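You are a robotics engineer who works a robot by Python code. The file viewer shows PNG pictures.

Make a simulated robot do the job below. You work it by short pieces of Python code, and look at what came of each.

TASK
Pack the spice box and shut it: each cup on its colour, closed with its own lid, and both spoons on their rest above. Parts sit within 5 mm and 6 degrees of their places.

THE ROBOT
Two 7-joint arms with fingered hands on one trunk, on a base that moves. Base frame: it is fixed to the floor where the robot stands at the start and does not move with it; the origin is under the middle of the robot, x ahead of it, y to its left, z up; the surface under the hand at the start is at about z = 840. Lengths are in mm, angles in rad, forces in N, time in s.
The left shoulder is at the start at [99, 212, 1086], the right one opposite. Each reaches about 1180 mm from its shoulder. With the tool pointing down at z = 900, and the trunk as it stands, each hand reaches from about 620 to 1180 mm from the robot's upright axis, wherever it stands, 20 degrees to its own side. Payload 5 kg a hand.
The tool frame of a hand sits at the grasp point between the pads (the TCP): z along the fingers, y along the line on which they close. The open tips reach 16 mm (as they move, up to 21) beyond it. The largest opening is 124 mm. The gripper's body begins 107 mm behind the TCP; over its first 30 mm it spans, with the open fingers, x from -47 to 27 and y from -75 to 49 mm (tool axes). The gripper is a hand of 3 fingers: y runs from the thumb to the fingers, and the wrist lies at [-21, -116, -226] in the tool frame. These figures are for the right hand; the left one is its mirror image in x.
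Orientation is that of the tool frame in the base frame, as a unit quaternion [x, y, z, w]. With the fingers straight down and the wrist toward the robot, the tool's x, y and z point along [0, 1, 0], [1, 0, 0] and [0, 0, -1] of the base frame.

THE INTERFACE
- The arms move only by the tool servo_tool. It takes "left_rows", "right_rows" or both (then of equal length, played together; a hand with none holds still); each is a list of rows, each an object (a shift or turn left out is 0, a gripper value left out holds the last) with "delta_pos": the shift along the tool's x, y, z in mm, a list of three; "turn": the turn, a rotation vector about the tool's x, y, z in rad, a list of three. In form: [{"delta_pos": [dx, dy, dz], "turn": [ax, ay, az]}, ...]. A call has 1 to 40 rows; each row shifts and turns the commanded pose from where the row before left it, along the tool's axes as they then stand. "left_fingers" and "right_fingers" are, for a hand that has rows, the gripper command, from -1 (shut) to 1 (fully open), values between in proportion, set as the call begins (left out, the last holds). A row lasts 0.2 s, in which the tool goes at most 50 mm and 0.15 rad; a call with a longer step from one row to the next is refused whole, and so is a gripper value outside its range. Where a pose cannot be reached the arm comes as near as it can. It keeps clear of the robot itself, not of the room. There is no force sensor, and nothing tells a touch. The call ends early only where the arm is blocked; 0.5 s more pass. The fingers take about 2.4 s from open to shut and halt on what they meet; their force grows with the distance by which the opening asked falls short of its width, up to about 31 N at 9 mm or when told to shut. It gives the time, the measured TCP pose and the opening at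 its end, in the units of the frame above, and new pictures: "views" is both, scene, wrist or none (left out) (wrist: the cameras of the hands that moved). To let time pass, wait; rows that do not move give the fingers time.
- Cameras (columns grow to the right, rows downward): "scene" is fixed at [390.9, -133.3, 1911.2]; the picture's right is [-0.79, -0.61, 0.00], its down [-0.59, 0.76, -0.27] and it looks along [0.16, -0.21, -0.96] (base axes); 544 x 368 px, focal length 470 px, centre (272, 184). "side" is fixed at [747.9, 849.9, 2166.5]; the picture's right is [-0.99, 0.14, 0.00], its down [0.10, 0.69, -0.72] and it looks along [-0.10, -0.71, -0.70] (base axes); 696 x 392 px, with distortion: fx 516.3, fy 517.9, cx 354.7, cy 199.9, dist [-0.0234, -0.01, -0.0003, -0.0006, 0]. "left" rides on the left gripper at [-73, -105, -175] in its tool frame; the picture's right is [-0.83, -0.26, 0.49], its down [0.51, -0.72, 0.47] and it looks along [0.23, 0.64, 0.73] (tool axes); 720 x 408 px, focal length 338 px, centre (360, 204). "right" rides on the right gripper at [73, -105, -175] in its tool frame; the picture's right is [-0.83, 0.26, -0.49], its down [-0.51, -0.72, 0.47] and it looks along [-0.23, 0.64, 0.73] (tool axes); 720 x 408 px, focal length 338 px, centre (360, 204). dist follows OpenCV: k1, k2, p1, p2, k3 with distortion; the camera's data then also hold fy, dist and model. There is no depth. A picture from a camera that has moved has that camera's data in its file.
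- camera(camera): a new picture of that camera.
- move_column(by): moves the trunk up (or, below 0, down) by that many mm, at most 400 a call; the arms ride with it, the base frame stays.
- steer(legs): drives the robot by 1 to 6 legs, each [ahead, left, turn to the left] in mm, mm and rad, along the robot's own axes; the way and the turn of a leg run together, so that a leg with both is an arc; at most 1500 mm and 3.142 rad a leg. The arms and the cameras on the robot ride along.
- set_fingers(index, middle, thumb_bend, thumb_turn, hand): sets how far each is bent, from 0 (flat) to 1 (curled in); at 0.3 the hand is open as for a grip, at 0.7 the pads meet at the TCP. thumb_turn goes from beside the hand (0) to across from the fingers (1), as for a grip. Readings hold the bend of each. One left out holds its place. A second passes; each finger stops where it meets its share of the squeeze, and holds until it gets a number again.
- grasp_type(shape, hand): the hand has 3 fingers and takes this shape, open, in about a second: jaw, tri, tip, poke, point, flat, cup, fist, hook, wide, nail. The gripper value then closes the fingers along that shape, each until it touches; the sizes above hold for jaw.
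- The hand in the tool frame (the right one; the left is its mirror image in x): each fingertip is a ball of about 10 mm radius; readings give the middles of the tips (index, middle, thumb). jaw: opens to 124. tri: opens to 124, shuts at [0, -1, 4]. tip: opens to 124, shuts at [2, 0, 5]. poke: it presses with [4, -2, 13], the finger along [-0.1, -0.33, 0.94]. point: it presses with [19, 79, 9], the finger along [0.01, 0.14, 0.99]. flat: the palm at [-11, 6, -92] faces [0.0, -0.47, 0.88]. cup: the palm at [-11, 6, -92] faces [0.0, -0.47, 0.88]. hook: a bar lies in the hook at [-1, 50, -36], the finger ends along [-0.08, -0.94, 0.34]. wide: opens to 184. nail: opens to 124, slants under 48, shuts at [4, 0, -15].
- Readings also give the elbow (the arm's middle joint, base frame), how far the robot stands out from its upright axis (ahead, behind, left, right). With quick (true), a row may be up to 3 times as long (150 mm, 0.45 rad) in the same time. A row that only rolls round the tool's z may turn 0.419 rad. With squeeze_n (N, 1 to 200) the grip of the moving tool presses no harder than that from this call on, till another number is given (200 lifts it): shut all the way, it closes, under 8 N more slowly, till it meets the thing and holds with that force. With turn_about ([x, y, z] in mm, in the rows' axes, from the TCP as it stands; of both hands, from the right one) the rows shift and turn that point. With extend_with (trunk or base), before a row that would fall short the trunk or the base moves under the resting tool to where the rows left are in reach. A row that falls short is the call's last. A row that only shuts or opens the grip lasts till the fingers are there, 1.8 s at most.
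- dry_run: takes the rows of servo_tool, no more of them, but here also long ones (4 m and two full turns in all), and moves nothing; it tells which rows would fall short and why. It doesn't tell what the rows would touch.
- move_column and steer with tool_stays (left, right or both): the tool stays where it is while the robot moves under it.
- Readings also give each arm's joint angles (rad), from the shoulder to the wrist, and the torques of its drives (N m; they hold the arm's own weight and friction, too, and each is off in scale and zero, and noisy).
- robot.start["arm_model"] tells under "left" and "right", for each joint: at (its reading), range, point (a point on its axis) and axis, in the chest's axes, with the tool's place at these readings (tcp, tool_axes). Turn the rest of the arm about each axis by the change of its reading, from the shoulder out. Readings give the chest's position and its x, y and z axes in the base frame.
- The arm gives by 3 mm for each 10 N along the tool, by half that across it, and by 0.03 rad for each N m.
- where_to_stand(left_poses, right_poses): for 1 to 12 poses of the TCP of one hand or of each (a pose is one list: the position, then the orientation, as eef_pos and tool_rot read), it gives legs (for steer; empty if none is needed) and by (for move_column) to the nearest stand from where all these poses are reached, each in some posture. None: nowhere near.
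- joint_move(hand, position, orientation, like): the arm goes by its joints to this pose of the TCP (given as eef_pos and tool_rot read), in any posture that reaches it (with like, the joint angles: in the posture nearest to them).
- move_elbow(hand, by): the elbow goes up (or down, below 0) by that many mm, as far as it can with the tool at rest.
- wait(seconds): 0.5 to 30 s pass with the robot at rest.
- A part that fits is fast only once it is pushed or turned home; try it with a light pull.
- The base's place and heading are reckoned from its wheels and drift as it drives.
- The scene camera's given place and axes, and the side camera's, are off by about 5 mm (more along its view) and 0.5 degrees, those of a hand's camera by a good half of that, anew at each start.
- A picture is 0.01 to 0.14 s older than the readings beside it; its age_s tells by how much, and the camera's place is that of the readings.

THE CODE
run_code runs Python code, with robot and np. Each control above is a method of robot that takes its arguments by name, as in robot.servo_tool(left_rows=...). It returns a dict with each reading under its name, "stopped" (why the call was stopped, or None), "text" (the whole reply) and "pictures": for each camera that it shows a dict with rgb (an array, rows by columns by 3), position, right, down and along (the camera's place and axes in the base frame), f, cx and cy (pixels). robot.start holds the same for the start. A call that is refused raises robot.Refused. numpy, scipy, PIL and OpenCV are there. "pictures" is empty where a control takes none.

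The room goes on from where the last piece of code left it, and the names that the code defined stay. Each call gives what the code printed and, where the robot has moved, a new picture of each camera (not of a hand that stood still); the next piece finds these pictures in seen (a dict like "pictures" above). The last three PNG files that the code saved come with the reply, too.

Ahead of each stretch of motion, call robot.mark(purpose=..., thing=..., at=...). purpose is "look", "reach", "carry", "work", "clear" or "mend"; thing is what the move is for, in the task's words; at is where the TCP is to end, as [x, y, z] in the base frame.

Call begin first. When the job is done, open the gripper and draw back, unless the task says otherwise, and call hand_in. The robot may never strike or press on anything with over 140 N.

Request:
begin()

```text
The code runs in /workdir/runs/start0.
time: 0.0
left_eef_pos: [829.1, -73.4, 1142.0]
left_tool_rot: [0.707, 0.707, 0.0, 0.0]
left_width: 123.7
left_shape: jaw
left_bend: [0.3, 0.3, 0.3, 0.97]
left_fingertips: [[-8.5, 70.9, 3.8], [15.3, 71.4, 5.5], [0.2, -72.5, 2.4]]
left_joint angles: [2.094, 0.106, -0.754, 1.491, 0.656, -2.011, 0.833]
left_joint torques: [42.0, -2.0, 8.62, 10.14, -0.86, 0.89, 0.08]
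left_elbow: [575.3, 238.1, 1060.6]
right_eef_pos: [406.7, -562.1, 1139.9]
right_tool_rot: [0.707, 0.707, 0.0, 0.0]
right_width: 123.5
right_shape: jaw
right_bend: [0.3, 0.3, 0.3, 0.97]
right_fingertips: [[8.6, 70.1, 4.3], [-16.7, 71.7, 4.5], [-0.2, -71.6, 2.3]]
right_joint angles: [0.147, 1.3, 1.477, 2.147, 1.656, -1.911, 0.326]
right_joint torques: [11.09, 44.09, 5.67, -4.04, -0.7, 1.95, 0.53]
right_elbow: [56.6, -683.9, 1003.3]
trunk travel left (down, up): [-275.0, 288.0]
robot x, y, heading: [2.7, -2.4, 0.0]
stands out: [925.0, 297.0, 325.0, 756.0]
chest position: [82.6, -0.1, 1098.6]
chest axes: [[0.8074, 0.0, -0.59], [0.0, 1.0, 0.0], [0.59, 0.0, 0.8074]]
at 0 s; pictures: scene, right, left, side
```

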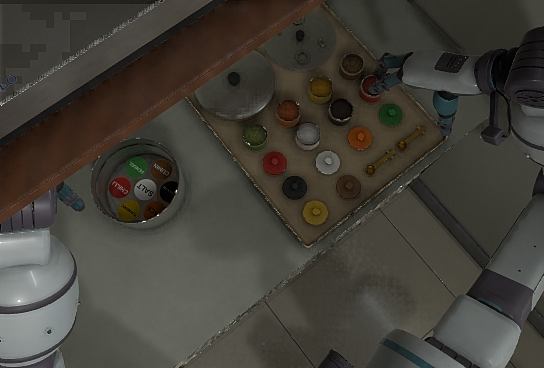

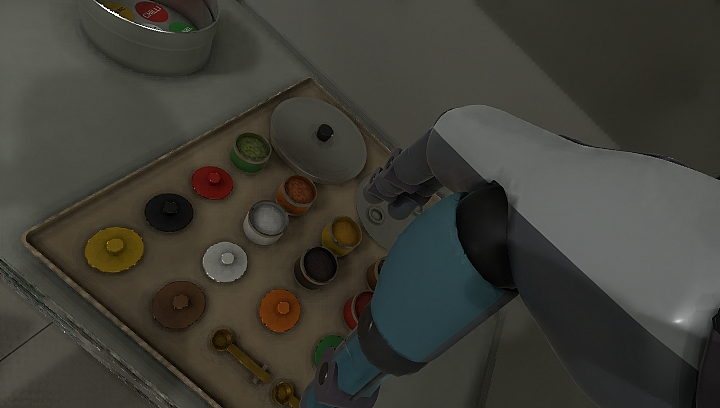

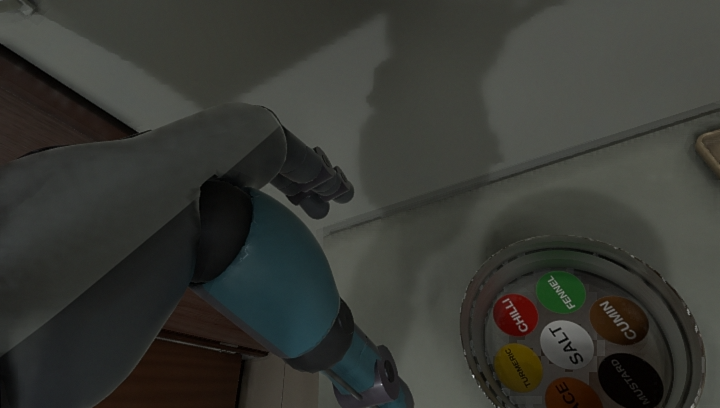

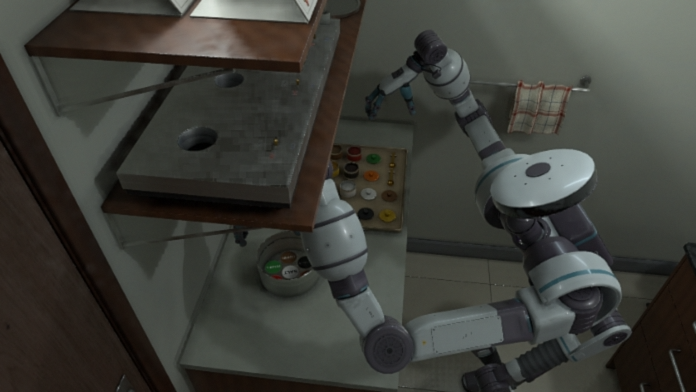

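```python
from PIL import Image
import cv2, json
S=robot.start
print(S.keys())
print(S['text'][:200])
for k,p in S['pictures'].items():
    print(k,{a:(b if a!='rgb' else b.shape) for a,b in p.items()})
print(json.dumps(S['arm_model'],default=lambda x:np.array(x).tolist()))
def save(name,rgb,box=None,s=3,gain=1.6):
    a=np.array(rgb)
    if box is not None: a=a[box[1]:box[3],box[0]:box[2]]
    a=cv2.resize(a,None,fx=s,fy=s,interpolation=cv2.INTER_CUBIC)
    a=(255*np.clip((a/255.)*gain,0,1)**0.85).astype(np.uint8)
    Image.fromarray(a).save(name)
P=S['pictures']
save('a.png',P['scene']['rgb'],(180,0,460,260),5)
save('b.png',P['right']['rgb'],(0,0,480,408),3)
save('c.png',P['left']['rgb'],(430,200,720,408),5)
```

```text
dict_keys(['stopped', 'text', 'time', 'left_eef_pos', 'left_tool_rot', 'left_width', 'left_shape', 'left_bend', 'left_fingertips', 'left_joint angles', 'left_joint torques', 'left_elbow', 'right_eef_pos', 'right_tool_rot', 'right_width', 'right_shape', 'right_bend', 'right_fingertips', 'right_joint angles', 'right_joint torques', 'right_elbow', 'trunk travel left (down, up)', 'robot x, y, heading', 'stands out', 'chest position', 'chest axes', 'pictures', 'arm_model'])
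time: 0.0
left_eef_pos: [829.1, -73.4, 1142.0]
left_tool_rot: [0.707, 0.707, 0.0, 0.0]
left_width: 123.7
left_shape: jaw
left_bend: [0.3, 0.3, 0.3, 0.97]
left_fingertips: [[-8.5, 70.9, 3.8], [15.3, 71
scene {'position': array([ 390.9, -133.3, 1911.2]), 'right': array([-0.7942, -0.6077,  0.    ]), 'down': array([-0.5853,  0.7649, -0.2692]), 'along': array([ 0.1636, -0.2138, -0.9631]), 'f': 469.7, 'cx': 272.0, 'cy': 184.0, 'age_s': 0.111, 'rgb': (368, 544, 3)}
right {'position': array([ 301.9, -489.1, 1314.9]), 'right': array([ 0.2616, -0.8298,  0.4929]), 'down': array([-0.7221, -0.5071, -0.4705]), 'along': array([ 0.6404, -0.2329, -0.7319]), 'f': 337.5, 'cx': 360.0, 'cy': 204.0, 'age_s': 0.026, 'rgb': (408, 720, 3)}
left {'position': array([ 724.4, -145.7, 1316.8]), 'right': array([-0.262 , -0.8301, -0.4923]), 'down': array([-0.7216,  0.5072, -0.4712]), 'along': array([ 0.6409,  0.2317, -0.7319]), 'f': 337.5, 'cx': 360.0, 'cy': 204.0, 'age_s': 0.02, 'rgb': (408, 720, 3)}
side {'position': array([ 747.9,  849.9, 2166.5]), 'right': array([-0.9895,  0.1445,  0.    ]), 'down': array([ 0.101 ,  0.6917, -0.7151]), 'along': array([-0.1033, -0.7076, -0.6991]), 'f': 516.3, 'cx': 354.7, 'cy': 199.9, 'fy': 517.9, 'dist': array([-0.0234, -0.01  , -0.0003, -0.0006,  0.    ]), 'model': 'radial', 'age_s': 0.092, 'rgb': (392, 696, 3)}
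{"left": {"at": [2.09422, 0.10664, -0.75381, 1.48964, 0.65624, -2.0101, 0.83305], "range": [[-1.15192, 2.96706], [-0.40143, 2.56563], [-2.56563, 2.56563], [0.03491, 2.51327], [-2.86234, 2.86234], [-2.00713, 2.00713], [-3.00197, 3.00197]], "point": [[20.0, 127.9, 0.0], [20.0, 211.7, 0.0], [143.6, 227.0, 71.3], [421.2, 238.2, 261.8], [420.3, 149.4, 377.4], [351.1, -51.7, 589.4], [403.7, -51.7, 573.4]], "axis": [[0.0, -1.0, 0.0], [-0.4999, 0.0, 0.8661], [-0.8612, -0.1065, -0.497], [0.4094, -0.7249, -0.554], [0.2305, 0.6697, -0.706], [-0.2143, -0.6728, -0.7081], [-0.9571, -0.0001, 0.2898]], "slides": [false, false, false, false, false, false, false], "tcp": [577.6, -73.0, 475.6], "tool_axes": [[-0.0001, 1.0, -0.0001], [0.8074, 0.0001, 0.59], [0.59, 0.0, -0.8074]]}, "right": {"at": [0.14643, 1.3001, 1.47672, 2.14763, 1.65702, -1.91114, 0.32655], "range": [[-1.15192, 2.96706], [-0.40143, 2.56563], [-2.56563, 2.56563], [0.03491, 2.51327], [-2.86234, 2.86234], [-2.00713, 2.00713], [-3.00197, 3.00197]], "point": [[20.0, -128.0, 0.0], [20.0, -211.7, 0.0], [25.6, -350.0, -38.0], [37.0, -682.3, -92.0], [28.6, -673.8, 53.3], [10.4, -583.0, 339.0], [63.0, -583.0, 323.0]], "axis": [[0.0, -1.0, 0.0], [-0.9893, 0.0, -0.146], [0.0391, -0.9636, -0.2646], [-0.9981, -0.0251, -0.0558], [-0.0608, 0.3023, 0.9513], [0.0929, -0.9472, 0.3069], [0.9571, 0.0, -0.2897]], "slides": [false, false, false, false, false, false, false], "tcp": [236.9, -561.6, 225.2], "tool_axes": [[0.0, 1.0, 0.0], [0.8074, 0.0, 0.5901], [0.5901, 0.0, -0.8074]]}}
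at 0 s; pictures: a.png, b.png, c.png
```

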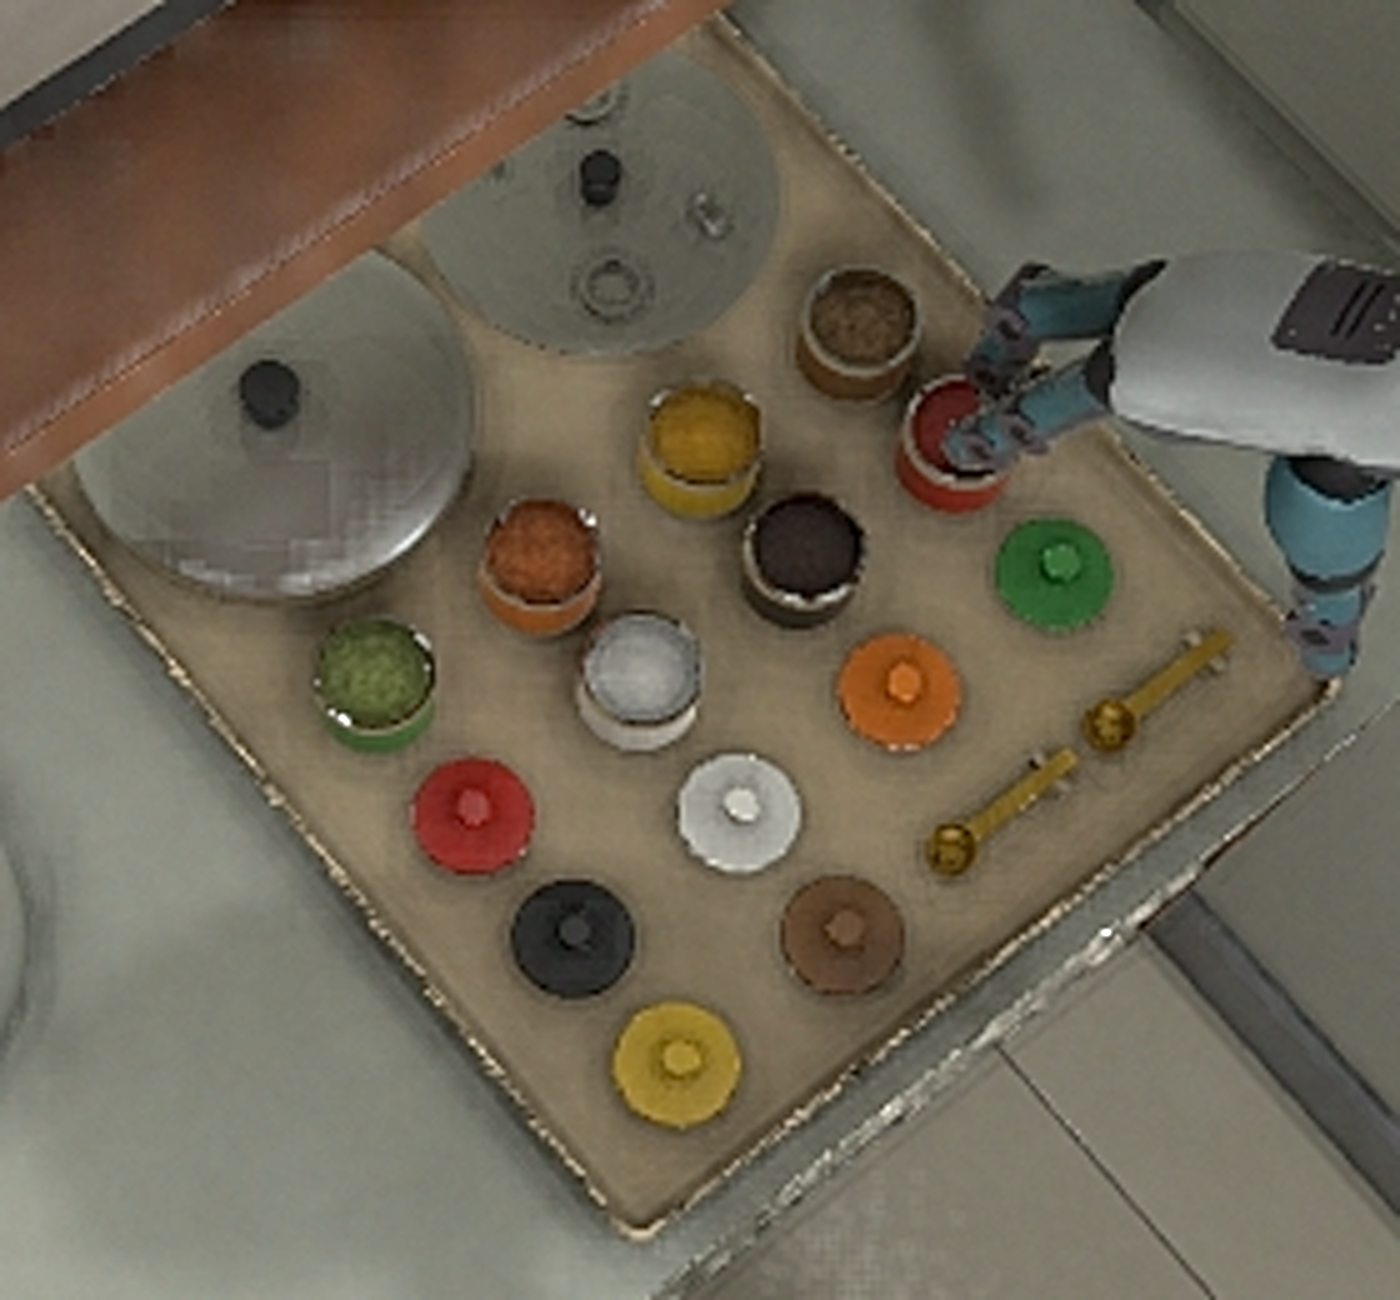

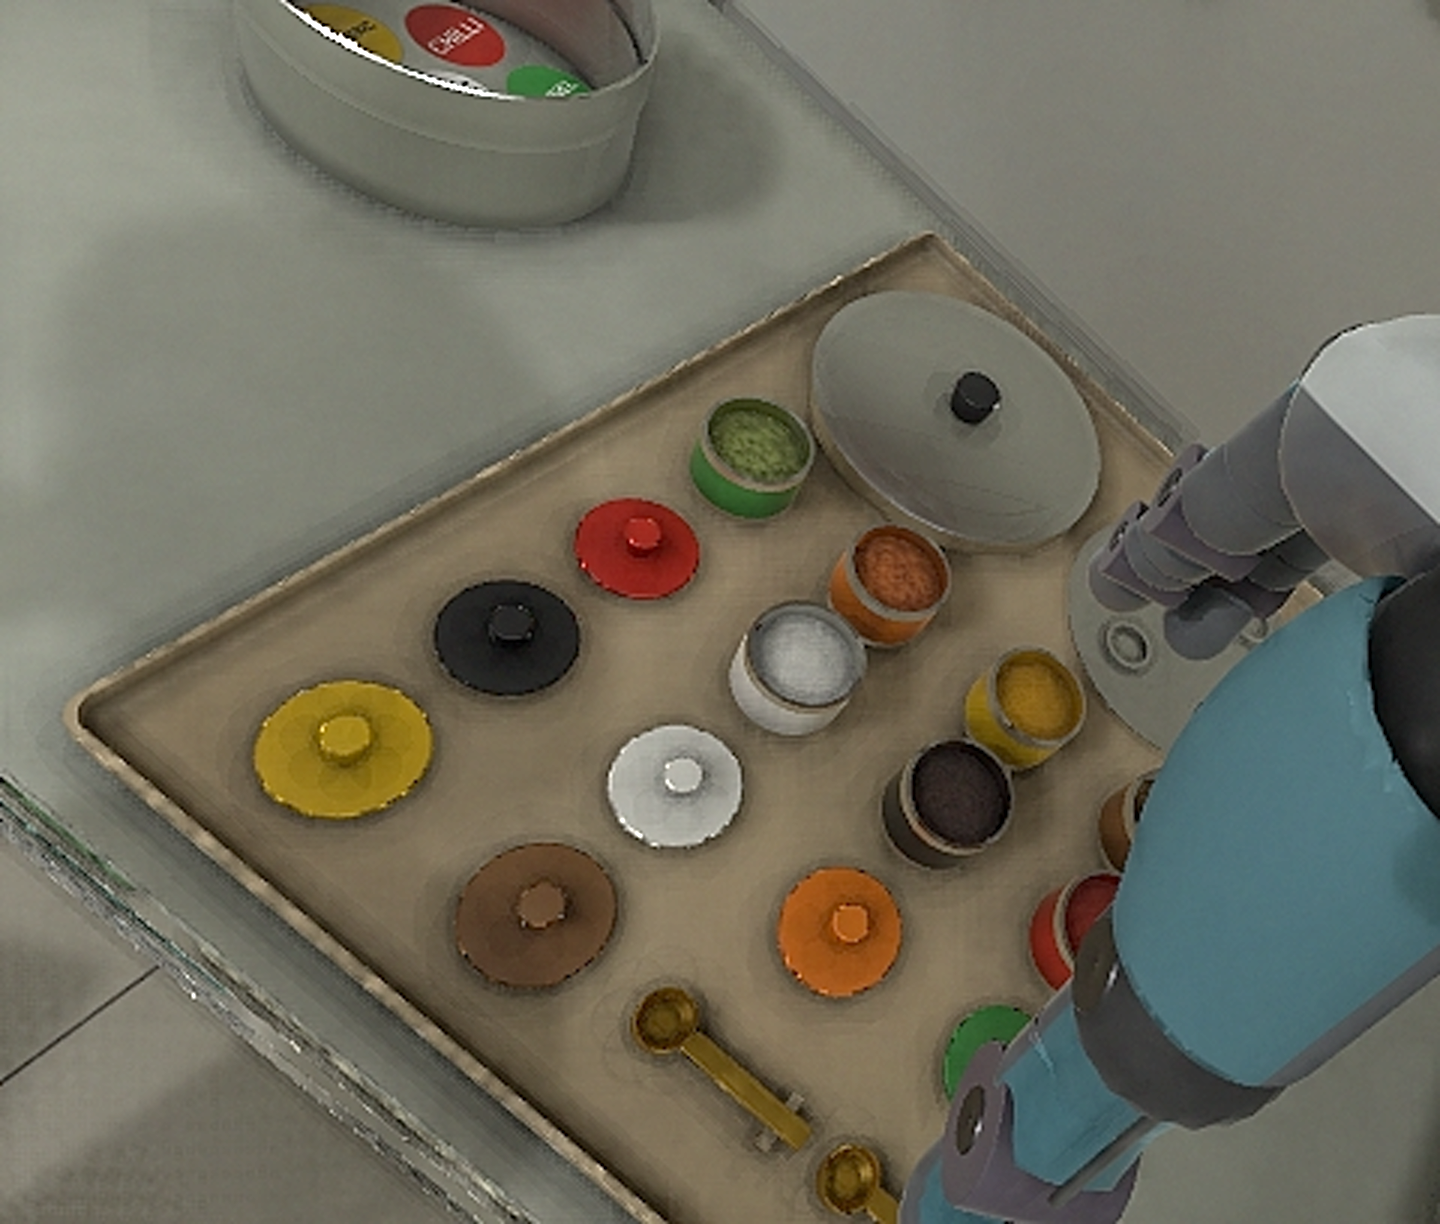

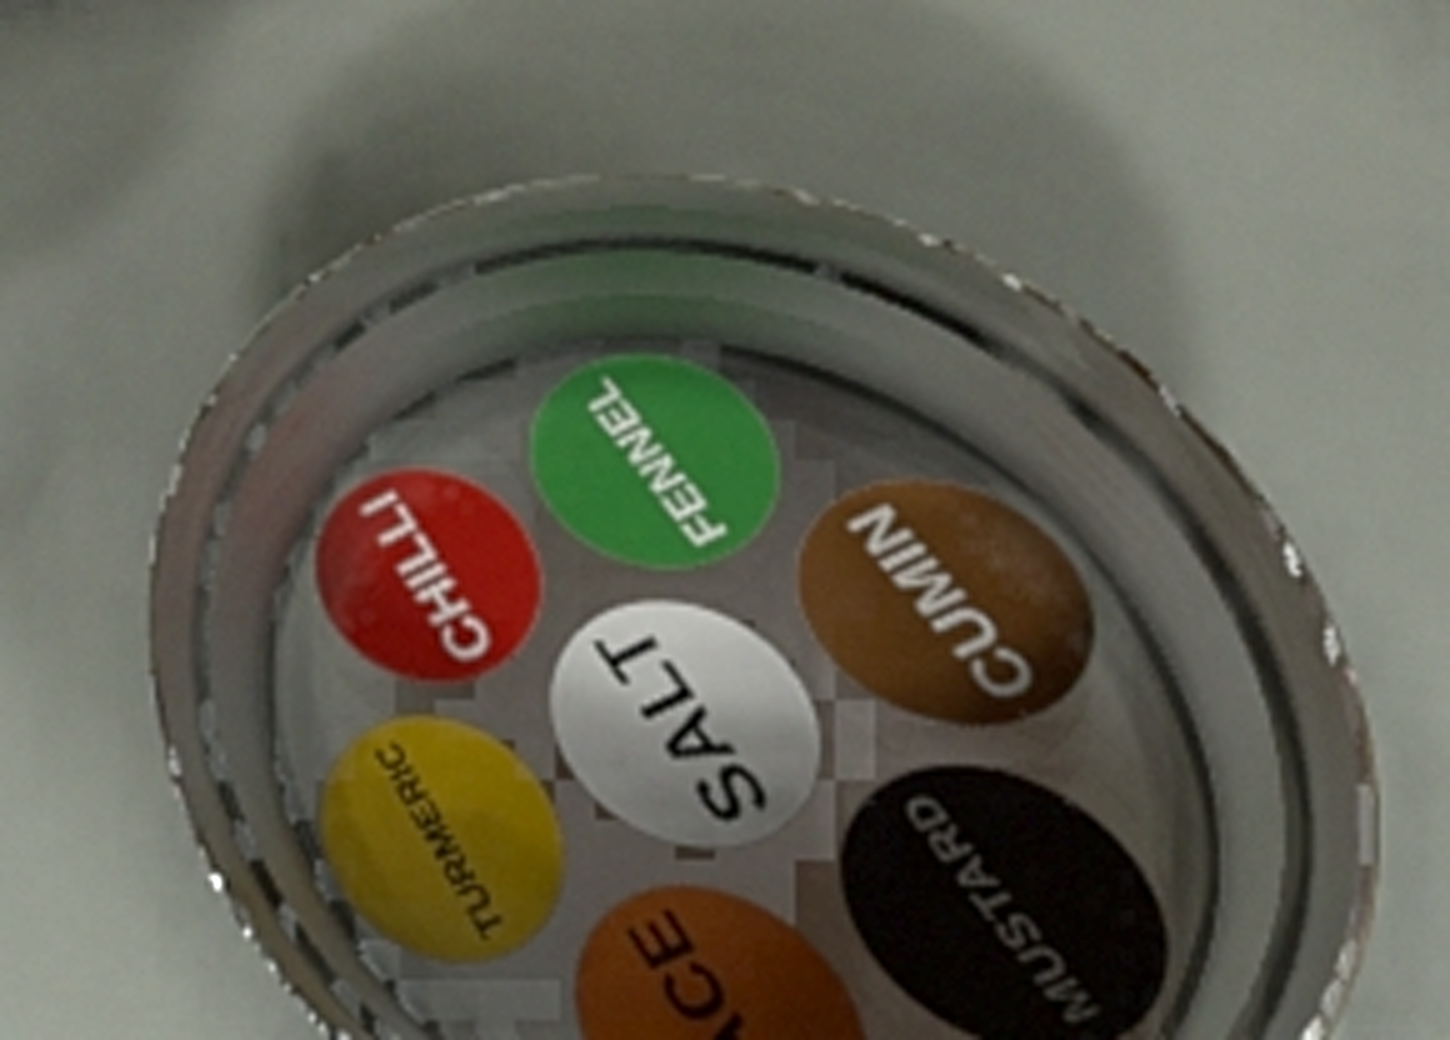

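```python
from scipy.spatial.transform import Rotation as Rot
from scipy.optimize import least_squares
np.set_printoptions(precision=1,suppress=True,linewidth=160)
def ray(c,u,v):
    if 'dist' in c:
        K=np.array([[c['f'],0,c['cx']],[0,c['fy'],c['cy']],[0,0,1]])
        x,y=cv2.undistortPoints(np.array([[[u,v]]],float),K,np.array(c['dist']))[0,0]
    else:
        x,y=(u-c['cx'])/c['f'],(v-c['cy'])/c['f']
    d=c['along']+x*c['right']+y*c['down']
    return np.array(c['position'],float),d/np.linalg.norm(d)
def onz(c,u,v,z):
    o,d=ray(c,u,v); return o+d*(z-o[2])/d[2]
def proj(c,p):
    p=np.asarray(p,float)-c['position']
    x,y,z=p@c['right'],p@c['down'],p@c['along']
    x=x/z;y=y/z
    if 'dist' in c:
        k1,k2,p1,p2,k3=c['dist'];r2=x*x+y*y;m=1+k1*r2+k2*r2*r2
        x,y=x*m+2*p1*x*y+p2*(r2+2*x*x),y*m+p1*(r2+2*y*y)+2*p2*x*y
        return np.stack([c['cx']+c['f']*x,c['cy']+c['fy']*y],-1)
    return np.stack([c['cx']+c['f']*x,c['cy']+c['f']*y],-1)
def tri(obs):
    A=np.zeros((3,3));b=np.zeros(3)
    for c,u,v in obs:
        o,d=ray(c,u,v);M=np.eye(3)-np.outer(d,d);A+=M;b+=M@o
    p=np.linalg.solve(A,b)
    return p,[np.round(proj(c,p)-[u,v],1) for c,u,v in obs]
sc=lambda x,y:(P['scene'],180+x/5,y/5)
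rt=lambda x,y:(P['right'],x/3,y/3)
lf=lambda x,y:(P['left'],430+x/5,200+y/5)
pts={'knob yellow':(sc(682,1057),rt(344,734)),'knob black':(sc(576,930),rt(512,621)),'knob red':(sc(474,805),rt(643,531)),
'knob white':(sc(741,803),rt(684,774)),'knob brown':(sc(845,927),rt(541,903)),'knob orange':(sc(904,681),rt(851,921)),
'lid yellow':(sc(677,1064),rt(343,749)),'lid black':(sc(573,938),rt(507,637)),'lid red':(sc(473,816),rt(637,548)),'lid white':(sc(739,812),rt(676,786)),'lid brown':(sc(843,935),rt(536,915)),'lid orange':(sc(899,691),rt(840,931)),
'cup green':(sc(375,671),rt(757,442)),'cup orange':(sc(543,551),rt(898,570)),'cup white':(sc(642,667),rt(806,655)),'cup black':(sc(806,546),rt(960,793)),'cup yellow':(sc(705,436),rt(1036,695)),
'bigknob':(sc(270,388),rt(978,390)),'tray corner':(sc(640,1236),rt(70,712)),'spoon1':(sc(950,848),rt(665,1020)),'spoon2':(sc(1109,724),rt(850,1180)),'ring':(sc(612,286),rt(1128,643)),
'chilli':((P['scene'],121,187),lf(428,575),rt(455,36))}
for k,o in pts.items(): print(k,*tri(o))
save('a.png',P['scene']['rgb'],(80,125,200,245),10)
save('b.png',P['side']['rgb'],(220,110,430,310),6)
save('c.png',P['side']['rgb'],None,2)
```

```text
knob yellow [ 445.2 -371.7  873.5] [array([0.7, 1.5]), array([ 3.6, -1.8])]
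knob black [ 519.5 -390.8  869.6] [array([0.4, 1.6]), array([ 3.1, -1.1])]
knob red [ 593.7 -410.   868.3] [array([0.2, 1.8]), array([ 3. , -0.7])]
knob white [ 495.2 -487.2  866.2] [array([0.3, 1.9]), array([ 3.4, -1.3])]
knob brown [ 421.3 -466.5  871. ] [array([0.7, 1.8]), array([ 3.9, -2.2])]
knob orange [ 469.8 -584.   864.7] [array([0. , 1.9]), array([ 3.3, -1. ])]
lid yellow [ 445.5 -371.1  857.7] [array([0.8, 1.7]), array([ 4., -2.])]
lid black [ 519.7 -390.3  854. ] [array([0.5, 1.8]), array([ 3.5, -1.3])]
lid red [ 594.  -409.8  851.8] [array([0.2, 1.7]), array([ 2.9, -0.8])]
lid white [ 494.3 -487.1  853.4] [array([0.4, 2. ]), array([ 3.6, -1.4])]
lid brown [ 420.  -466.8  858.3] [array([0.8, 1.9]), array([ 4. , -2.4])]
lid orange [ 469.6 -584.7  849. ] [array([0.1, 2.1]), array([ 3.6, -1.2])]
cup green [ 667.8 -429.8  882.6] [array([0., 2.]), array([ 3. , -0.5])]
cup orange [ 642.9 -526.7  881.2] [array([-0.2,  1.9]), array([ 2.8, -0.3])]
cup white [ 569.8 -507.4  881.4] [array([-0. ,  2.1]), array([ 3.5, -0.7])]
cup black [ 545.7 -606.4  876.7] [array([-0.4,  2. ]), array([ 3.3, -0.4])]
cup yellow [ 618.6 -624.3  878.1] [array([-0.5,  1.5]), array([ 2.3, -0. ])]
bigknob [ 801.6 -516.6  878.7] [array([-0.3,  1.4]), array([ 1.9, -0. ])]
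tray corner [ 413.5 -297.1  865.4] [array([0.6, 1. ]), array([ 3. , -1.5])]
spoon1 [ 404.4 -531.3  859.2] [array([0.7, 2. ]), array([ 4. , -2.5])]
spoon2 [ 379.2 -630.2  853. ] [array([0.3, 2.2]), array([ 4.2, -2.3])]
ring [ 713.  -679.3  846.1] [array([-0.5,  1.3]), array([1.8, 0.1])]
chilli [ 845.4 -143.4  847.3] [array([-0.4,  2.4]), array([ 2.5, -2.9]), array([ 0.7, -0.5])]
at 0 s; pictures: a.png, b.png, c.png
```

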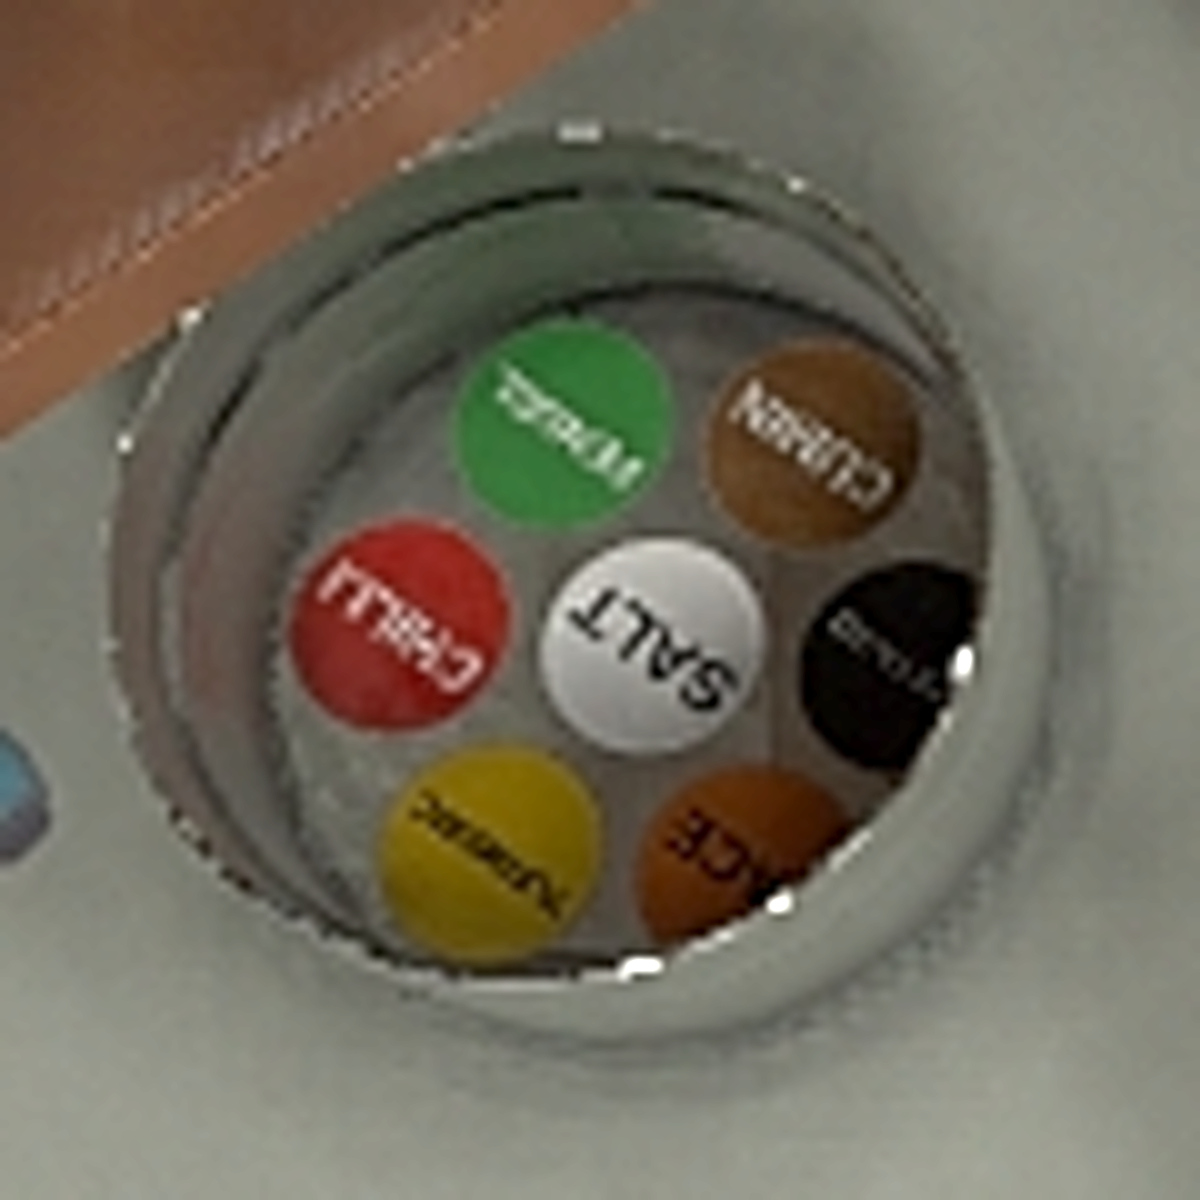

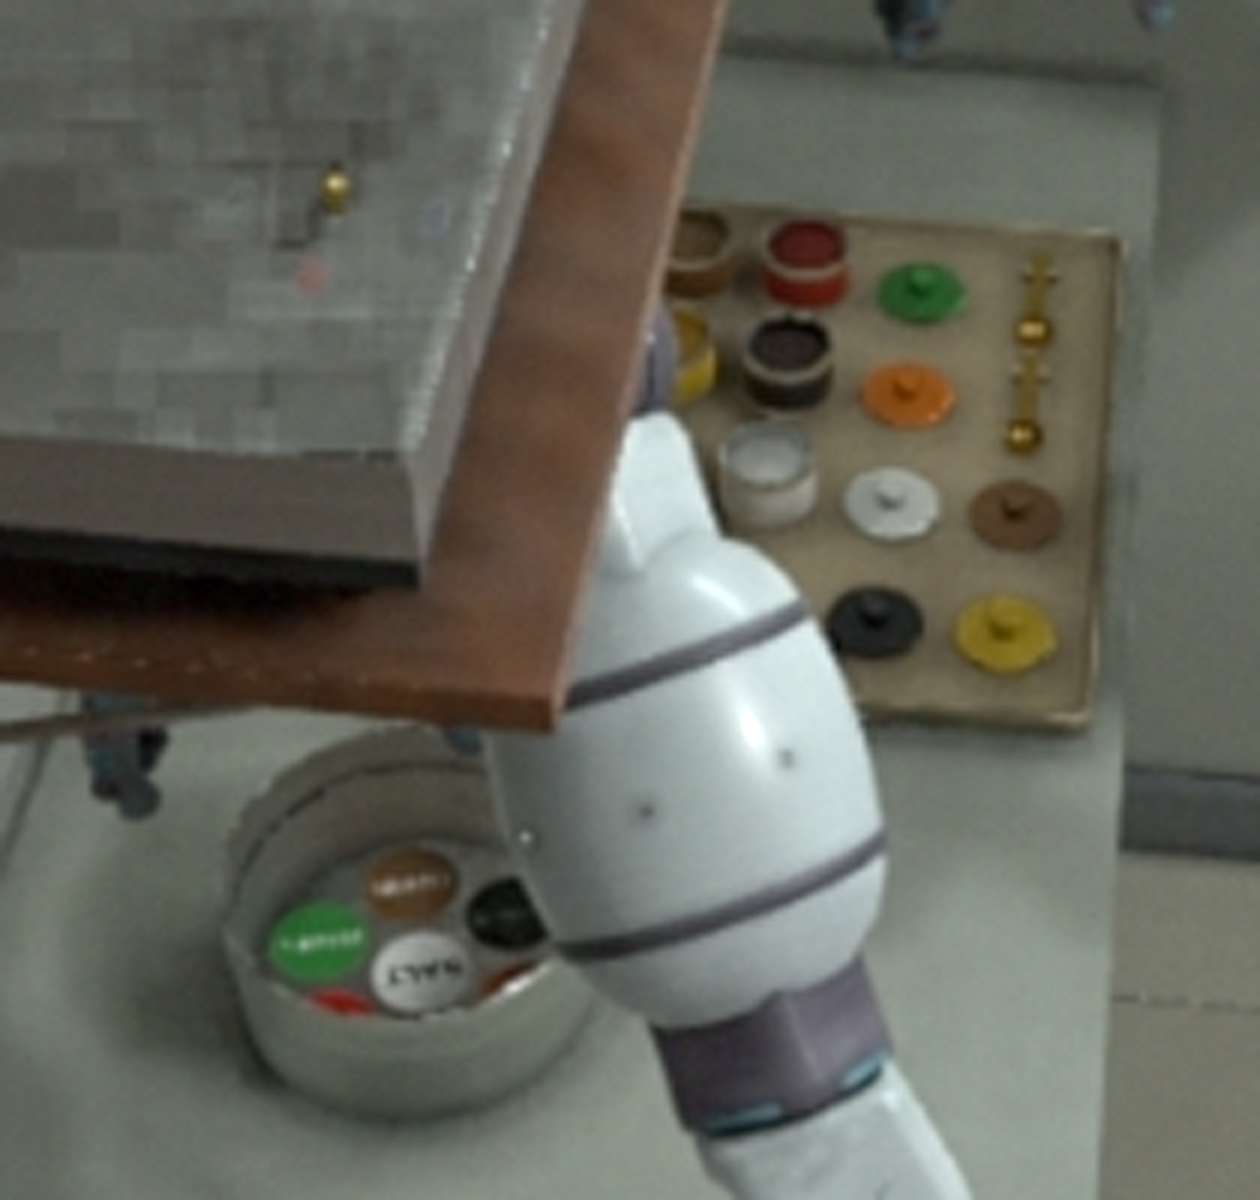

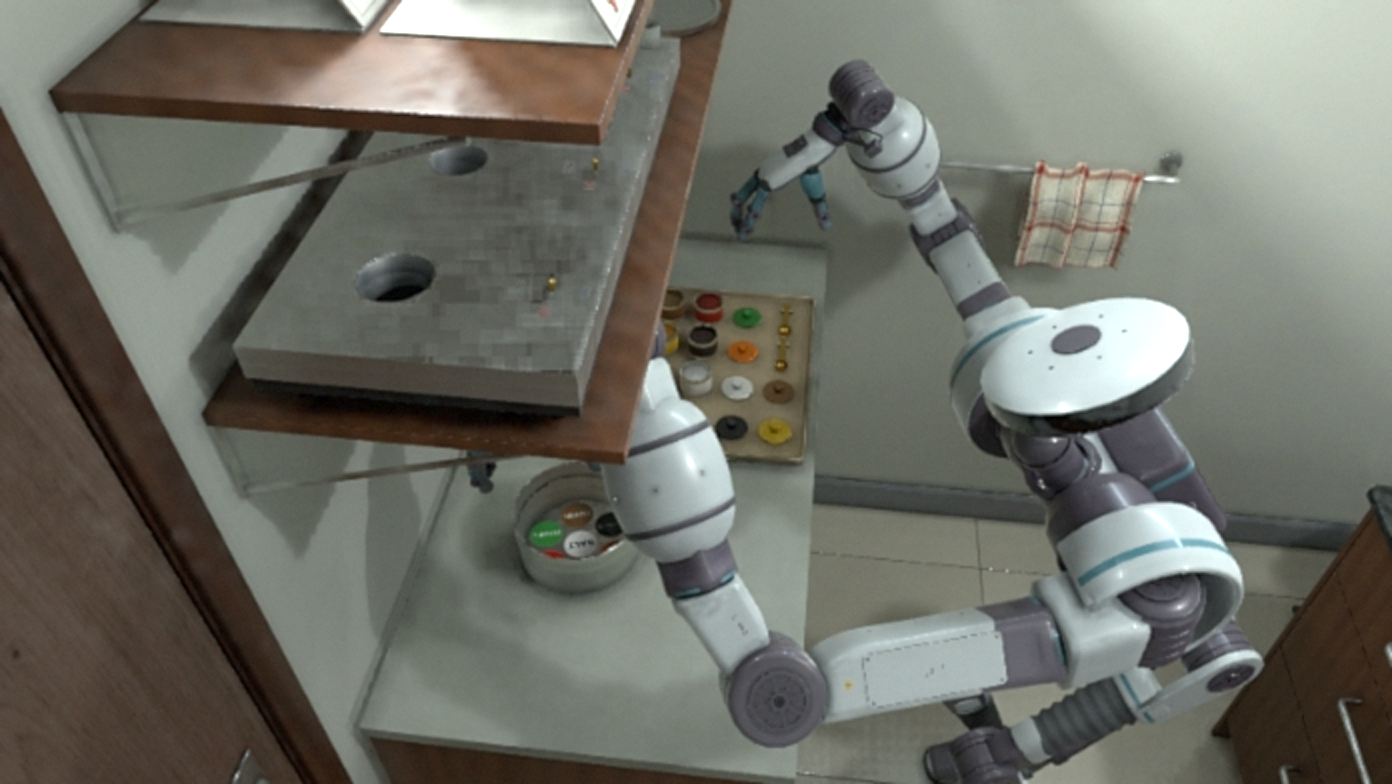

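```python
from scipy.ndimage import map_coordinates, gaussian_filter
def corr(c,d):
    # d: 3 shift (mm, camera axes), 3 rot (rad, camera axes)
    M=np.stack([c['right'],c['down'],c['along']],1)
    U,_,Vt=np.linalg.svd(M);M=U@Vt
    M2=M@Rot.from_rotvec(d[3:6]).as_matrix()
    o=dict(c);o['position']=np.array(c['position'])+M@d[:3];o['right'],o['down'],o['along']=M2.T
    return o
def circ(c4,ang): 
    return np.stack([c4[0]+c4[3]*np.cos(ang),c4[1]+c4[3]*np.sin(ang),np.full(len(ang),c4[2])],1)
def edges(c,c4,ang=None,w=3.0,minc=4,sig=0.6):
    if ang is None: ang=np.linspace(0,2*np.pi,48,endpoint=False)
    im=gaussian_filter(c['rgb'].astype(float),(sig,sig,0))
    p=proj(c,circ(c4,ang));t=proj(c,circ(c4,ang+0.01))-p;t/=np.linalg.norm(t,axis=1)[:,None]
    n=np.stack([t[:,1],-t[:,0]],1)
    s=np.arange(-w,w+.01,0.1);out=[]
    H,W=im.shape[:2]
    for pi,ni in zip(p,n):
        if not(w+1<pi[0]<W-w-1 and w+1<pi[1]<H-w-1): continue
        def smp(o):
            q=pi+np.outer(s+o,ni)-0.5
            return np.stack([map_coordinates(im[...,k],[q[:,1],q[:,0]],order=1) for k in range(3)],1)
        g=np.linalg.norm(smp(.6)-smp(-.6),axis=1)
        i=np.argmax(g)
        if i in(0,len(s)-1) or g[i]<minc: continue
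        m=(g>0.8*g[i])&(abs(s-s[i])<1.2)
        out.append(pi+ni*np.sum(s[m]*g[m])/np.sum(g[m]))
    return np.array(out).reshape(-1,2)
def rays(c,uv):
    uv=np.asarray(uv,float).reshape(-1,2)
    if 'dist' in c:
        K=np.array([[c['f'],0,c['cx']],[0,c['fy'],c['cy']],[0,0,1]])
        xy=cv2.undistortPoints(uv[:,None,:],K,np.array(c['dist']))[:,0]
    else: xy=(uv-[c['cx'],c['cy']])/c['f']
    return c['along']+np.outer(xy[:,0],c['right'])+np.outer(xy[:,1],c['down'])
def backz(c,uv,z):
    d=rays(c,uv);return c['position']+d*((z-c['position'][2])/d[:,2])[:,None]
def cres(c,uv,c4):
    q=backz(c,uv,c4[2]);a=np.arctan2(q[:,1]-c4[1],q[:,0]-c4[0])
    p=proj(c,circ(c4,a));t=proj(c,circ(c4,a+0.01))-p;t/=np.linalg.norm(t,axis=1)[:,None]
    return (uv[:,0]-p[:,0])*t[:,1]-(uv[:,1]-p[:,1])*t[:,0]
def fit1(c,c4,ang=None,free='xyr',ws=(4,2.5,1.5)):
    c4=np.array(c4,float);idx=['xyzr'.index(k) for k in free]
    for w in ws:
        e=edges(c,c4,ang,w)
        def f(x):
            q=c4.copy();q[idx]=x;return cres(c,e,q)
        r=least_squares(f,c4[idx],loss='cauchy',f_scale=0.4);c4[idx]=r.x
    res=cres(c,e,c4)
    return c4,e[abs(res)<0.8],np.median(abs(res))
def show(name,c,box=None,s=3,circles=(),pts=(),uv=(),gain=1.6):
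    a=np.array(c['rgb'])
    if box is None: box=(0,0,a.shape[1],a.shape[0])
    box=[int(max(0,box[0])),int(max(0,box[1])),int(min(a.shape[1],box[2])),int(min(a.shape[0],box[3]))]
    a=a[box[1]:box[3],box[0]:box[2]]
    a=cv2.resize(a,None,fx=s,fy=s,interpolation=cv2.INTER_CUBIC)
    a=np.ascontiguousarray((255*np.clip((a/255.)*gain,0,1)**0.85).astype(np.uint8))
    T=lambda q:np.round(((q-box[:2])*s-0.5)*16).astype(np.int32)
    for c4 in circles:
        q=proj(c,circ(c4,np.linspace(0,2*np.pi,61)))
        for k in T(q): cv2.circle(a,tuple(map(int,k)),16,(0,255,255),-1,cv2.LINE_AA,4)
    for p in pts:
        cv2.circle(a,tuple(map(int,T(proj(c,p)))),40,(255,0,255),-1,cv2.LINE_AA,4)
    for q in uv:
        cv2.circle(a,tuple(map(int,T(np.array(q)))),20,(255,0,0),-1,cv2.LINE_AA,4)
    if name: Image.fromarray(a).save(name)
    return a
# initial guesses per view
sd=lambda x,y:(P['side'],220+x/6,110+y/6)
s2=lambda x,y:(P['scene'],80+x/10,125+y/10)
G={'lid_yellow':(853,28,[sc(677,1064),rt(343,749),sd(1005,634)]),'lid_black':(853,28,[sc(573,938),rt(507,637),sd(874,622)]),'lid_red':(853,28,[sc(473,816),rt(637,548)]),
'lid_white':(853,28,[sc(739,812),rt(676,786),sd(892,503)]),'lid_brown':(853,28,[sc(843,935),rt(536,915),sd(1016,514)]),'lid_orange':(853,28,[sc(899,691),rt(840,931),sd(908,394)]),'lid_green':(853,28,[sc(1054,573),sd(921,292)]),
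'lab_red':(843,25,[s2(400,625),lf(428,575),rt(455,36)]),'lab_green':(843,25,[s2(563,423),lf(655,461),sd(318,941)]),'lab_brown':(843,25,[s2(813,443),lf(946,601),sd(411,884)]),'lab_white':(843,25,[s2(652,646),lf(685,722),sd(421,972)]),
'lab_yellow':(843,25,[s2(490,853),lf(443,838)]),'lab_black':(843,25,[s2(910,667),lf(1004,907)]),'lab_orange':(843,25,[s2(750,872),lf(722,1015)])}
nm={id(v):k for k,v in P.items()}
OBS=[];C0={}
for k,(z,r,os_) in G.items():
    for c,u,v in os_:
        p=onz(c,u,v,z)
        c4,e,m=fit1(c,[p[0],p[1],z,r],ws=(2.5,2,1.5))
        print(k,nm[id(c)],c4,len(e),round(m,2))
        OBS.append((nm[id(c)],k,e));C0[k]=c4
```

```text
lid_yellow scene [ 449.7 -374.4  853.    28.3] 48 0.15
lid_yellow right [ 444.  -368.5  853.    28.3] 47 0.29
lid_yellow side [ 450.3 -385.3  853.    28.2] 48 0.11
lid_black scene [ 523.2 -393.1  853.    29.2] 48 0.06
lid_black right [ 517.  -388.5  853.    29. ] 48 0.15
lid_black side [ 526.4 -403.8  853.    30.7] 45 0.15
lid_red scene [ 596.8 -412.6  853.    29.3] 48 0.16
lid_red right [ 590.4 -408.1  853.    29. ] 45 0.19
lid_white scene [ 497.8 -490.4  853.    28.8] 48 0.11
lid_white right [ 491.3 -484.2  853.    28.6] 47 0.15
lid_white side [ 498.1 -504.1  853.    29. ] 48 0.2
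lid_brown scene [ 424.2 -470.7  853.    29.8] 42 0.14
lid_brown right [ 418.8 -464.2  853.    28.5] 39 0.37
lid_brown side [ 425.2 -480.2  853.    30.9] 48 0.2
lid_orange scene [ 472.1 -587.5  853.    28.6] 48 0.15
lid_orange right [ 465.3 -580.1  853.    28.3] 47 0.2
lid_orange side [ 473.3 -599.   853.    29.9] 47 0.25
lid_green scene [ 447.4 -683.7  853.    29.6] 40 0.29
lid_green side [ 447.7 -697.3  853.    30.5] 44 0.34
lab_red scene [ 851.3 -145.5  843.    25.5] 40 0.09
lab_red left [ 845.5 -138.2  843.    25.8] 48 0.06
lab_red right [ 849.2 -140.5  843.    25.8] 33 0.08
lab_green scene [ 854.7 -206.8  843.    25.6] 39 0.22
lab_green left [ 847.8 -199.3  843.    25.9] 48 0.27
lab_green side [ 858.9 -221.2  843.    25.4] 37 0.18
lab_brown scene [ 803.  -238.9  843.    25.4] 35 0.14
lab_brown left [ 796.1 -231.1  843.    25.9] 48 0.09
lab_brown side [ 806.  -253.1  843.    25.5] 31 0.12
lab_white scene [ 800.8 -178.5  843.    26.1] 45 0.06
lab_white left [ 794.5 -170.6  843.    26.2] 48 0.07
lab_white side [ 804.3 -193.2  843.    26.5] 40 0.09
lab_yellow scene [ 797.5 -117.8  843.    25.8] 36 0.08
lab_yellow left [ 791.9 -110.1  843.    26.2] 47 0.12
lab_black scene [ 749.  -211.1  843.    26.4] 29 0.1
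lab_black left [ 743.  -202.8  843.    26.2] 39 0.05
lab_orange scene [ 747.6 -150.9  843.    25.4] 33 0.17
lab_orange left [ 740.7 -142.3  843.    26.4] 24 0.07
at 0 s; pictures: none, as the robot has not moved
```

```python
VIEWS={'scene':('scene',P['scene']),'left':('left',P['left']),'right':('right',P['right']),'side':('side',P['side'])}
CAL={k:np.zeros(6) for k in P}
SIG={'scene':[4,4,8,.006,.006,.006],'side':[4,4,8,.006,.006,.006],'left':[2,2,4,.004,.004,.004],'right':[2,2,4,.004,.004,.004]}
def V(n): return corr(VIEWS[n][1],CAL[VIEWS[n][0]])
def bundle(OBS,C0,verbose=True):
    names=sorted({k for _,k,_ in OBS});cams=list(CAL)
    grp=lambda k:k.split('_')[0]
    gs=sorted({grp(k) for k in names})
    x0=np.concatenate([CAL[c] for c in cams]+[C0[k][:2] for k in names]+[np.mean([C0[k][2:] for k in names if grp(k)==g],0) for g in gs])
    def unpack(x):
        cal={c:x[6*i:6*i+6] for i,c in enumerate(cams)};o=6*len(cams)
        o2=o+2*len(names)
        C={k:np.r_[x[o+2*i:o+2*i+2],x[o2+2*gs.index(grp(k)):][:2]] for i,k in enumerate(names)}
        return cal,C
    def f(x):
        cal,C=unpack(x);vs={n:corr(c,cal[t]) for n,(t,c) in VIEWS.items()}
        r=[cres(vs[v],e,C[k])*(np.sqrt(8/len(e))/0.25) for v,k,e in OBS if len(e)>3]
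        return np.concatenate(r+[cal[c]/SIG[c] for c in cams])
    r=least_squares(f,x0,x_scale='jac')
    cal,C=unpack(r.x);CAL.update(cal);C0.update(C)
    if verbose:
        for c in cams: print(c,cal[c][:3],np.degrees(cal[c][3:]).round(2).tolist())
        for k in names: print(k,C[k],[(v,round(float(np.sqrt(np.mean(cres(V(v),e,C[k])**2))),2)) for v,kk,e in OBS if kk==k])
bundle(OBS,C0)
cen=C0['lab_white'][:2]
for z in (905,915,925):
    print(z,[ (np.linalg.norm(onz(V('left'),430+x/5,200+y/5,z)[:2]-cen)).round(1) for x,y in [(150,600),(620,175),(1383,850),(216,880),(1170,403)]],
     [ (np.linalg.norm(onz(V('scene'),80+x/10,125+y/10,z)[:2]-cen)).round(1) for x,y in [(108,540),(580,128),(995,480),(640,968),(185,830)]])
```

```text
scene [ 1.8  2.7 -1.7] [-0.27, -0.13, 0.43]
right [ 0.8 -1.5 -2.1] [-0.11, -0.01, -0.03]
left [ 1.3 -0.8  1.4] [0.23, -0.04, -0.22]
side [ 2.9  4.7 -0.7] [-0.3, 0.19, -0.03]
lab_black [ 746.3 -205.1  844.6   25.9] [('scene', 0.35), ('left', 0.23)]
lab_brown [ 799.2 -233.2  844.6   25.9] [('scene', 0.32), ('left', 0.16), ('side', 0.2)]
lab_green [ 850.8 -201.5  844.6   25.9] [('scene', 0.26), ('left', 0.36), ('side', 0.41)]
lab_orange [ 744.3 -145.   844.6   25.9] [('scene', 0.38), ('left', 0.18)]
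lab_red [ 848.2 -140.6  844.6   25.9] [('scene', 0.21), ('left', 0.2), ('right', 0.09)]
lab_white [ 797.4 -173.1  844.6   25.9] [('scene', 0.12), ('left', 0.25), ('side', 0.32)]
lab_yellow [ 794.8 -112.7  844.6   25.9] [('scene', 0.16), ('left', 0.26)]
lid_black [ 519.  -387.   849.2   29. ] [('scene', 0.18), ('right', 0.32), ('side', 0.45)]
lid_brown [ 419.5 -463.6  849.2   29. ] [('scene', 0.47), ('right', 0.43), ('side', 0.48)]
lid_green [ 441.3 -676.9  849.2   29. ] [('scene', 0.41), ('side', 0.41)]
lid_orange [ 466.5 -581.1  849.2   29. ] [('scene', 0.33), ('right', 0.42), ('side', 0.42)]
lid_red [ 593.  -406.9  849.2   29. ] [('scene', 0.34), ('right', 0.34)]
lid_white [ 492.8 -484.1  849.2   29. ] [('scene', 0.19), ('right', 0.25), ('side', 0.36)]
lid_yellow [ 445.2 -367.   849.2   29. ] [('scene', 0.36), ('right', 0.49), ('side', 0.39)]
905 [np.float64(103.9), np.float64(108.3), np.float64(102.2), np.float64(101.6), np.float64(103.7)] [np.float64(107.0), np.float64(106.9), np.float64(93.6), np.float64(90.5), np.float64(101.0)]
915 [np.float64(101.0), np.float64(103.9), np.float64(100.4), np.float64(99.8), np.float64(100.5)] [np.float64(102.8), np.float64(102.9), np.float64(95.0), np.float64(93.0), np.float64(99.2)]
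925 [np.float64(98.1), np.float64(99.4), np.float64(98.6), np.float64(98.1), np.float64(97.2)] [np.float64(98.6), np.float64(99.0), np.float64(96.5), np.float64(95.5), np.float64(97.6)]
at 0 s; pictures: none, as the robot has not moved
```

```python
for v in ('left','scene','right','side'):
    ang=np.linspace(0,2*np.pi,120,endpoint=False)
    c4,e,m=fit1(V(v),[*cen,927,97.5],ang,ws=(2,1.5));print(v,c4,len(e),m)
# ledge, floor
for z in (890,895,900,905):
    print(z,[ (np.linalg.norm(onz(V('left'),430+x/5,200+y/5,z)[:2]-cen)).round(1) for x,y in [(205,680),(620,243),(1305,830),(265,895),(990,335),(1100,420)]],
     [ (np.linalg.norm(onz(V('scene'),80+x/10,125+y/10,z)[:2]-cen)).round(1) for x,y in [(172,620),(540,194),(700,195),(930,370),(200,730),(310,880)]])
for z in (842,845,):
    print(z,[ (np.linalg.norm(onz(V('left'),430+x/5,200+y/5,z)[:2]-cen)).round(1) for x,y in [(275,680),(740,345),(1212,860),(480,372)]],
     [ (np.linalg.norm(onz(V('scene'),80+x/10,125+y/10,z)[:2]-cen)).round(1) for x,y in [(275,700),(700,285),(860,330),(400,390)]])
for k,o in pts.items():
    o=[(V(nm[id(c)]),u,v) for c,u,v in o];print(k,*tri(o))
print('shelf',[tri([(V('side'),x/2,y/2),(V('scene'),u,v)]) for x,y,u,v in []])
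show('a.png',V('right'),(215,120,375,300),8)
show('b.png',V('right'),(70,150,270,350),7)
```

```text
left [ 797.8 -173.4  927.    97.8] 66 0.313731968193243
scene [ 798.8 -173.5  927.    96.2] 100 0.24661262839480363
right [ 800.6 -169.8  927.    97.4] 35 0.1373460050093831
side [ 796.1 -178.9  927.    96.1] 80 0.38170090730041145
890 [np.float64(94.9), np.float64(97.7), np.float64(95.4), np.float64(96.1), np.float64(98.6), np.float64(97.3)] [np.float64(96.6), np.float64(98.4), np.float64(97.1), np.float64(89.1), np.float64(93.0), np.float64(88.8)]
895 [np.float64(93.7), np.float64(95.7), np.float64(94.6), np.float64(95.3), np.float64(96.8), np.float64(95.8)] [np.float64(94.7), np.float64(96.3), np.float64(95.5), np.float64(89.1), np.float64(91.7), np.float64(88.4)]
900 [np.float64(92.6), np.float64(93.6), np.float64(93.7), np.float64(94.6), np.float64(95.1), np.float64(94.2)] [np.float64(92.9), np.float64(94.2), np.float64(94.0), np.float64(89.1), np.float64(90.3), np.float64(88.1)]
905 [np.float64(91.4), np.float64(91.6), np.float64(92.9), np.float64(93.8), np.float64(93.4), np.float64(92.7)] [np.float64(91.1), np.float64(92.1), np.float64(92.5), np.float64(89.1), np.float64(89.0), np.float64(87.8)]
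842 [np.float64(89.0), np.float64(91.9), np.float64(89.9), np.float64(90.4)] [np.float64(89.8), np.float64(90.5), np.float64(90.0), np.float64(92.0)]
845 [np.float64(88.3), np.float64(90.9), np.float64(89.4), np.float64(89.4)] [np.float64(88.8), np.float64(89.5), np.float64(89.5), np.float64(90.6)]
knob yellow [ 444.3 -367.4  866. ] [array([0.1, 0.1]), array([ 0.3, -0.1])]
knob black [ 518.6 -387.1  864.9] [array([-0., -0.]), array([-0.,  0.])]
knob red [ 592.3 -406.7  866. ] [array([0. , 0.1]), array([ 0.2, -0. ])]
knob white [ 493.6 -484.2  861.7] [array([0., 0.]), array([ 0.1, -0. ])]
knob brown [ 419.9 -463.7  861.5] [array([0.1, 0.2]), array([ 0.4, -0.2])]
knob orange [ 467.  -580.8  862.7] [array([ 0. , -0.1]), array([-0.2,  0.1])]
lid yellow [ 444.6 -366.8  849.6] [array([0.2, 0.4]), array([ 0.8, -0.4])]
lid black [ 518.9 -386.6  848.8] [array([0.1, 0.2]), array([ 0.5, -0.2])]
lid red [ 592.6 -406.5  849.1] [array([0. , 0.1]), array([ 0.2, -0. ])]
lid white [ 492.8 -484.1  848.3] [array([0. , 0.2]), array([ 0.4, -0.1])]
lid brown [ 418.7 -464.   848.1] [array([0.1, 0.3]), array([ 0.6, -0.3])]
lid orange [ 467.  -581.7  846.1] [array([0. , 0.1]), array([ 0.2, -0. ])]
cup green [ 665.5 -426.8  882.4] [array([0. , 0.3]), array([ 0.5, -0.1])]
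cup orange [ 639.  -523.2  882.9] [array([-0. ,  0.1]), array([ 0.2, -0. ])]
cup white [ 567.1 -504.2  880.9] [array([-0. ,  0.3]), array([ 0.5, -0.1])]
cup black [ 541.2 -601.7  880. ] [array([-0. ,  0.1]), array([ 0.1, -0. ])]
cup yellow [ 612.7 -618.9  883.4] [array([ 0.1, -0.2]), array([-0.4,  0. ])]
bigknob [ 796.5 -513.4  881.4] [array([ 0., -0.]), array([-0.,  0.])]
tray corner [ 412.5 -291.6  857.2] [array([-0. , -0.1]), array([-0.2,  0.1])]
spoon1 [ 402.7 -529.8  847.8] [array([0.1, 0.2]), array([ 0.4, -0.3])]
spoon2 [ 376.7 -630.3  841.9] [array([0. , 0.1]), array([ 0.2, -0.1])]
ring [ 705.1 -672.9  853.3] [array([ 0.1, -0.2]), array([-0.3, -0. ])]
chilli [ 846.6 -142.   845.8] [array([-0.3,  0.5]), array([0.6, 0.1]), array([0.6, 0. ])]
shelf []
at 0 s; pictures: a.png, b.png
```

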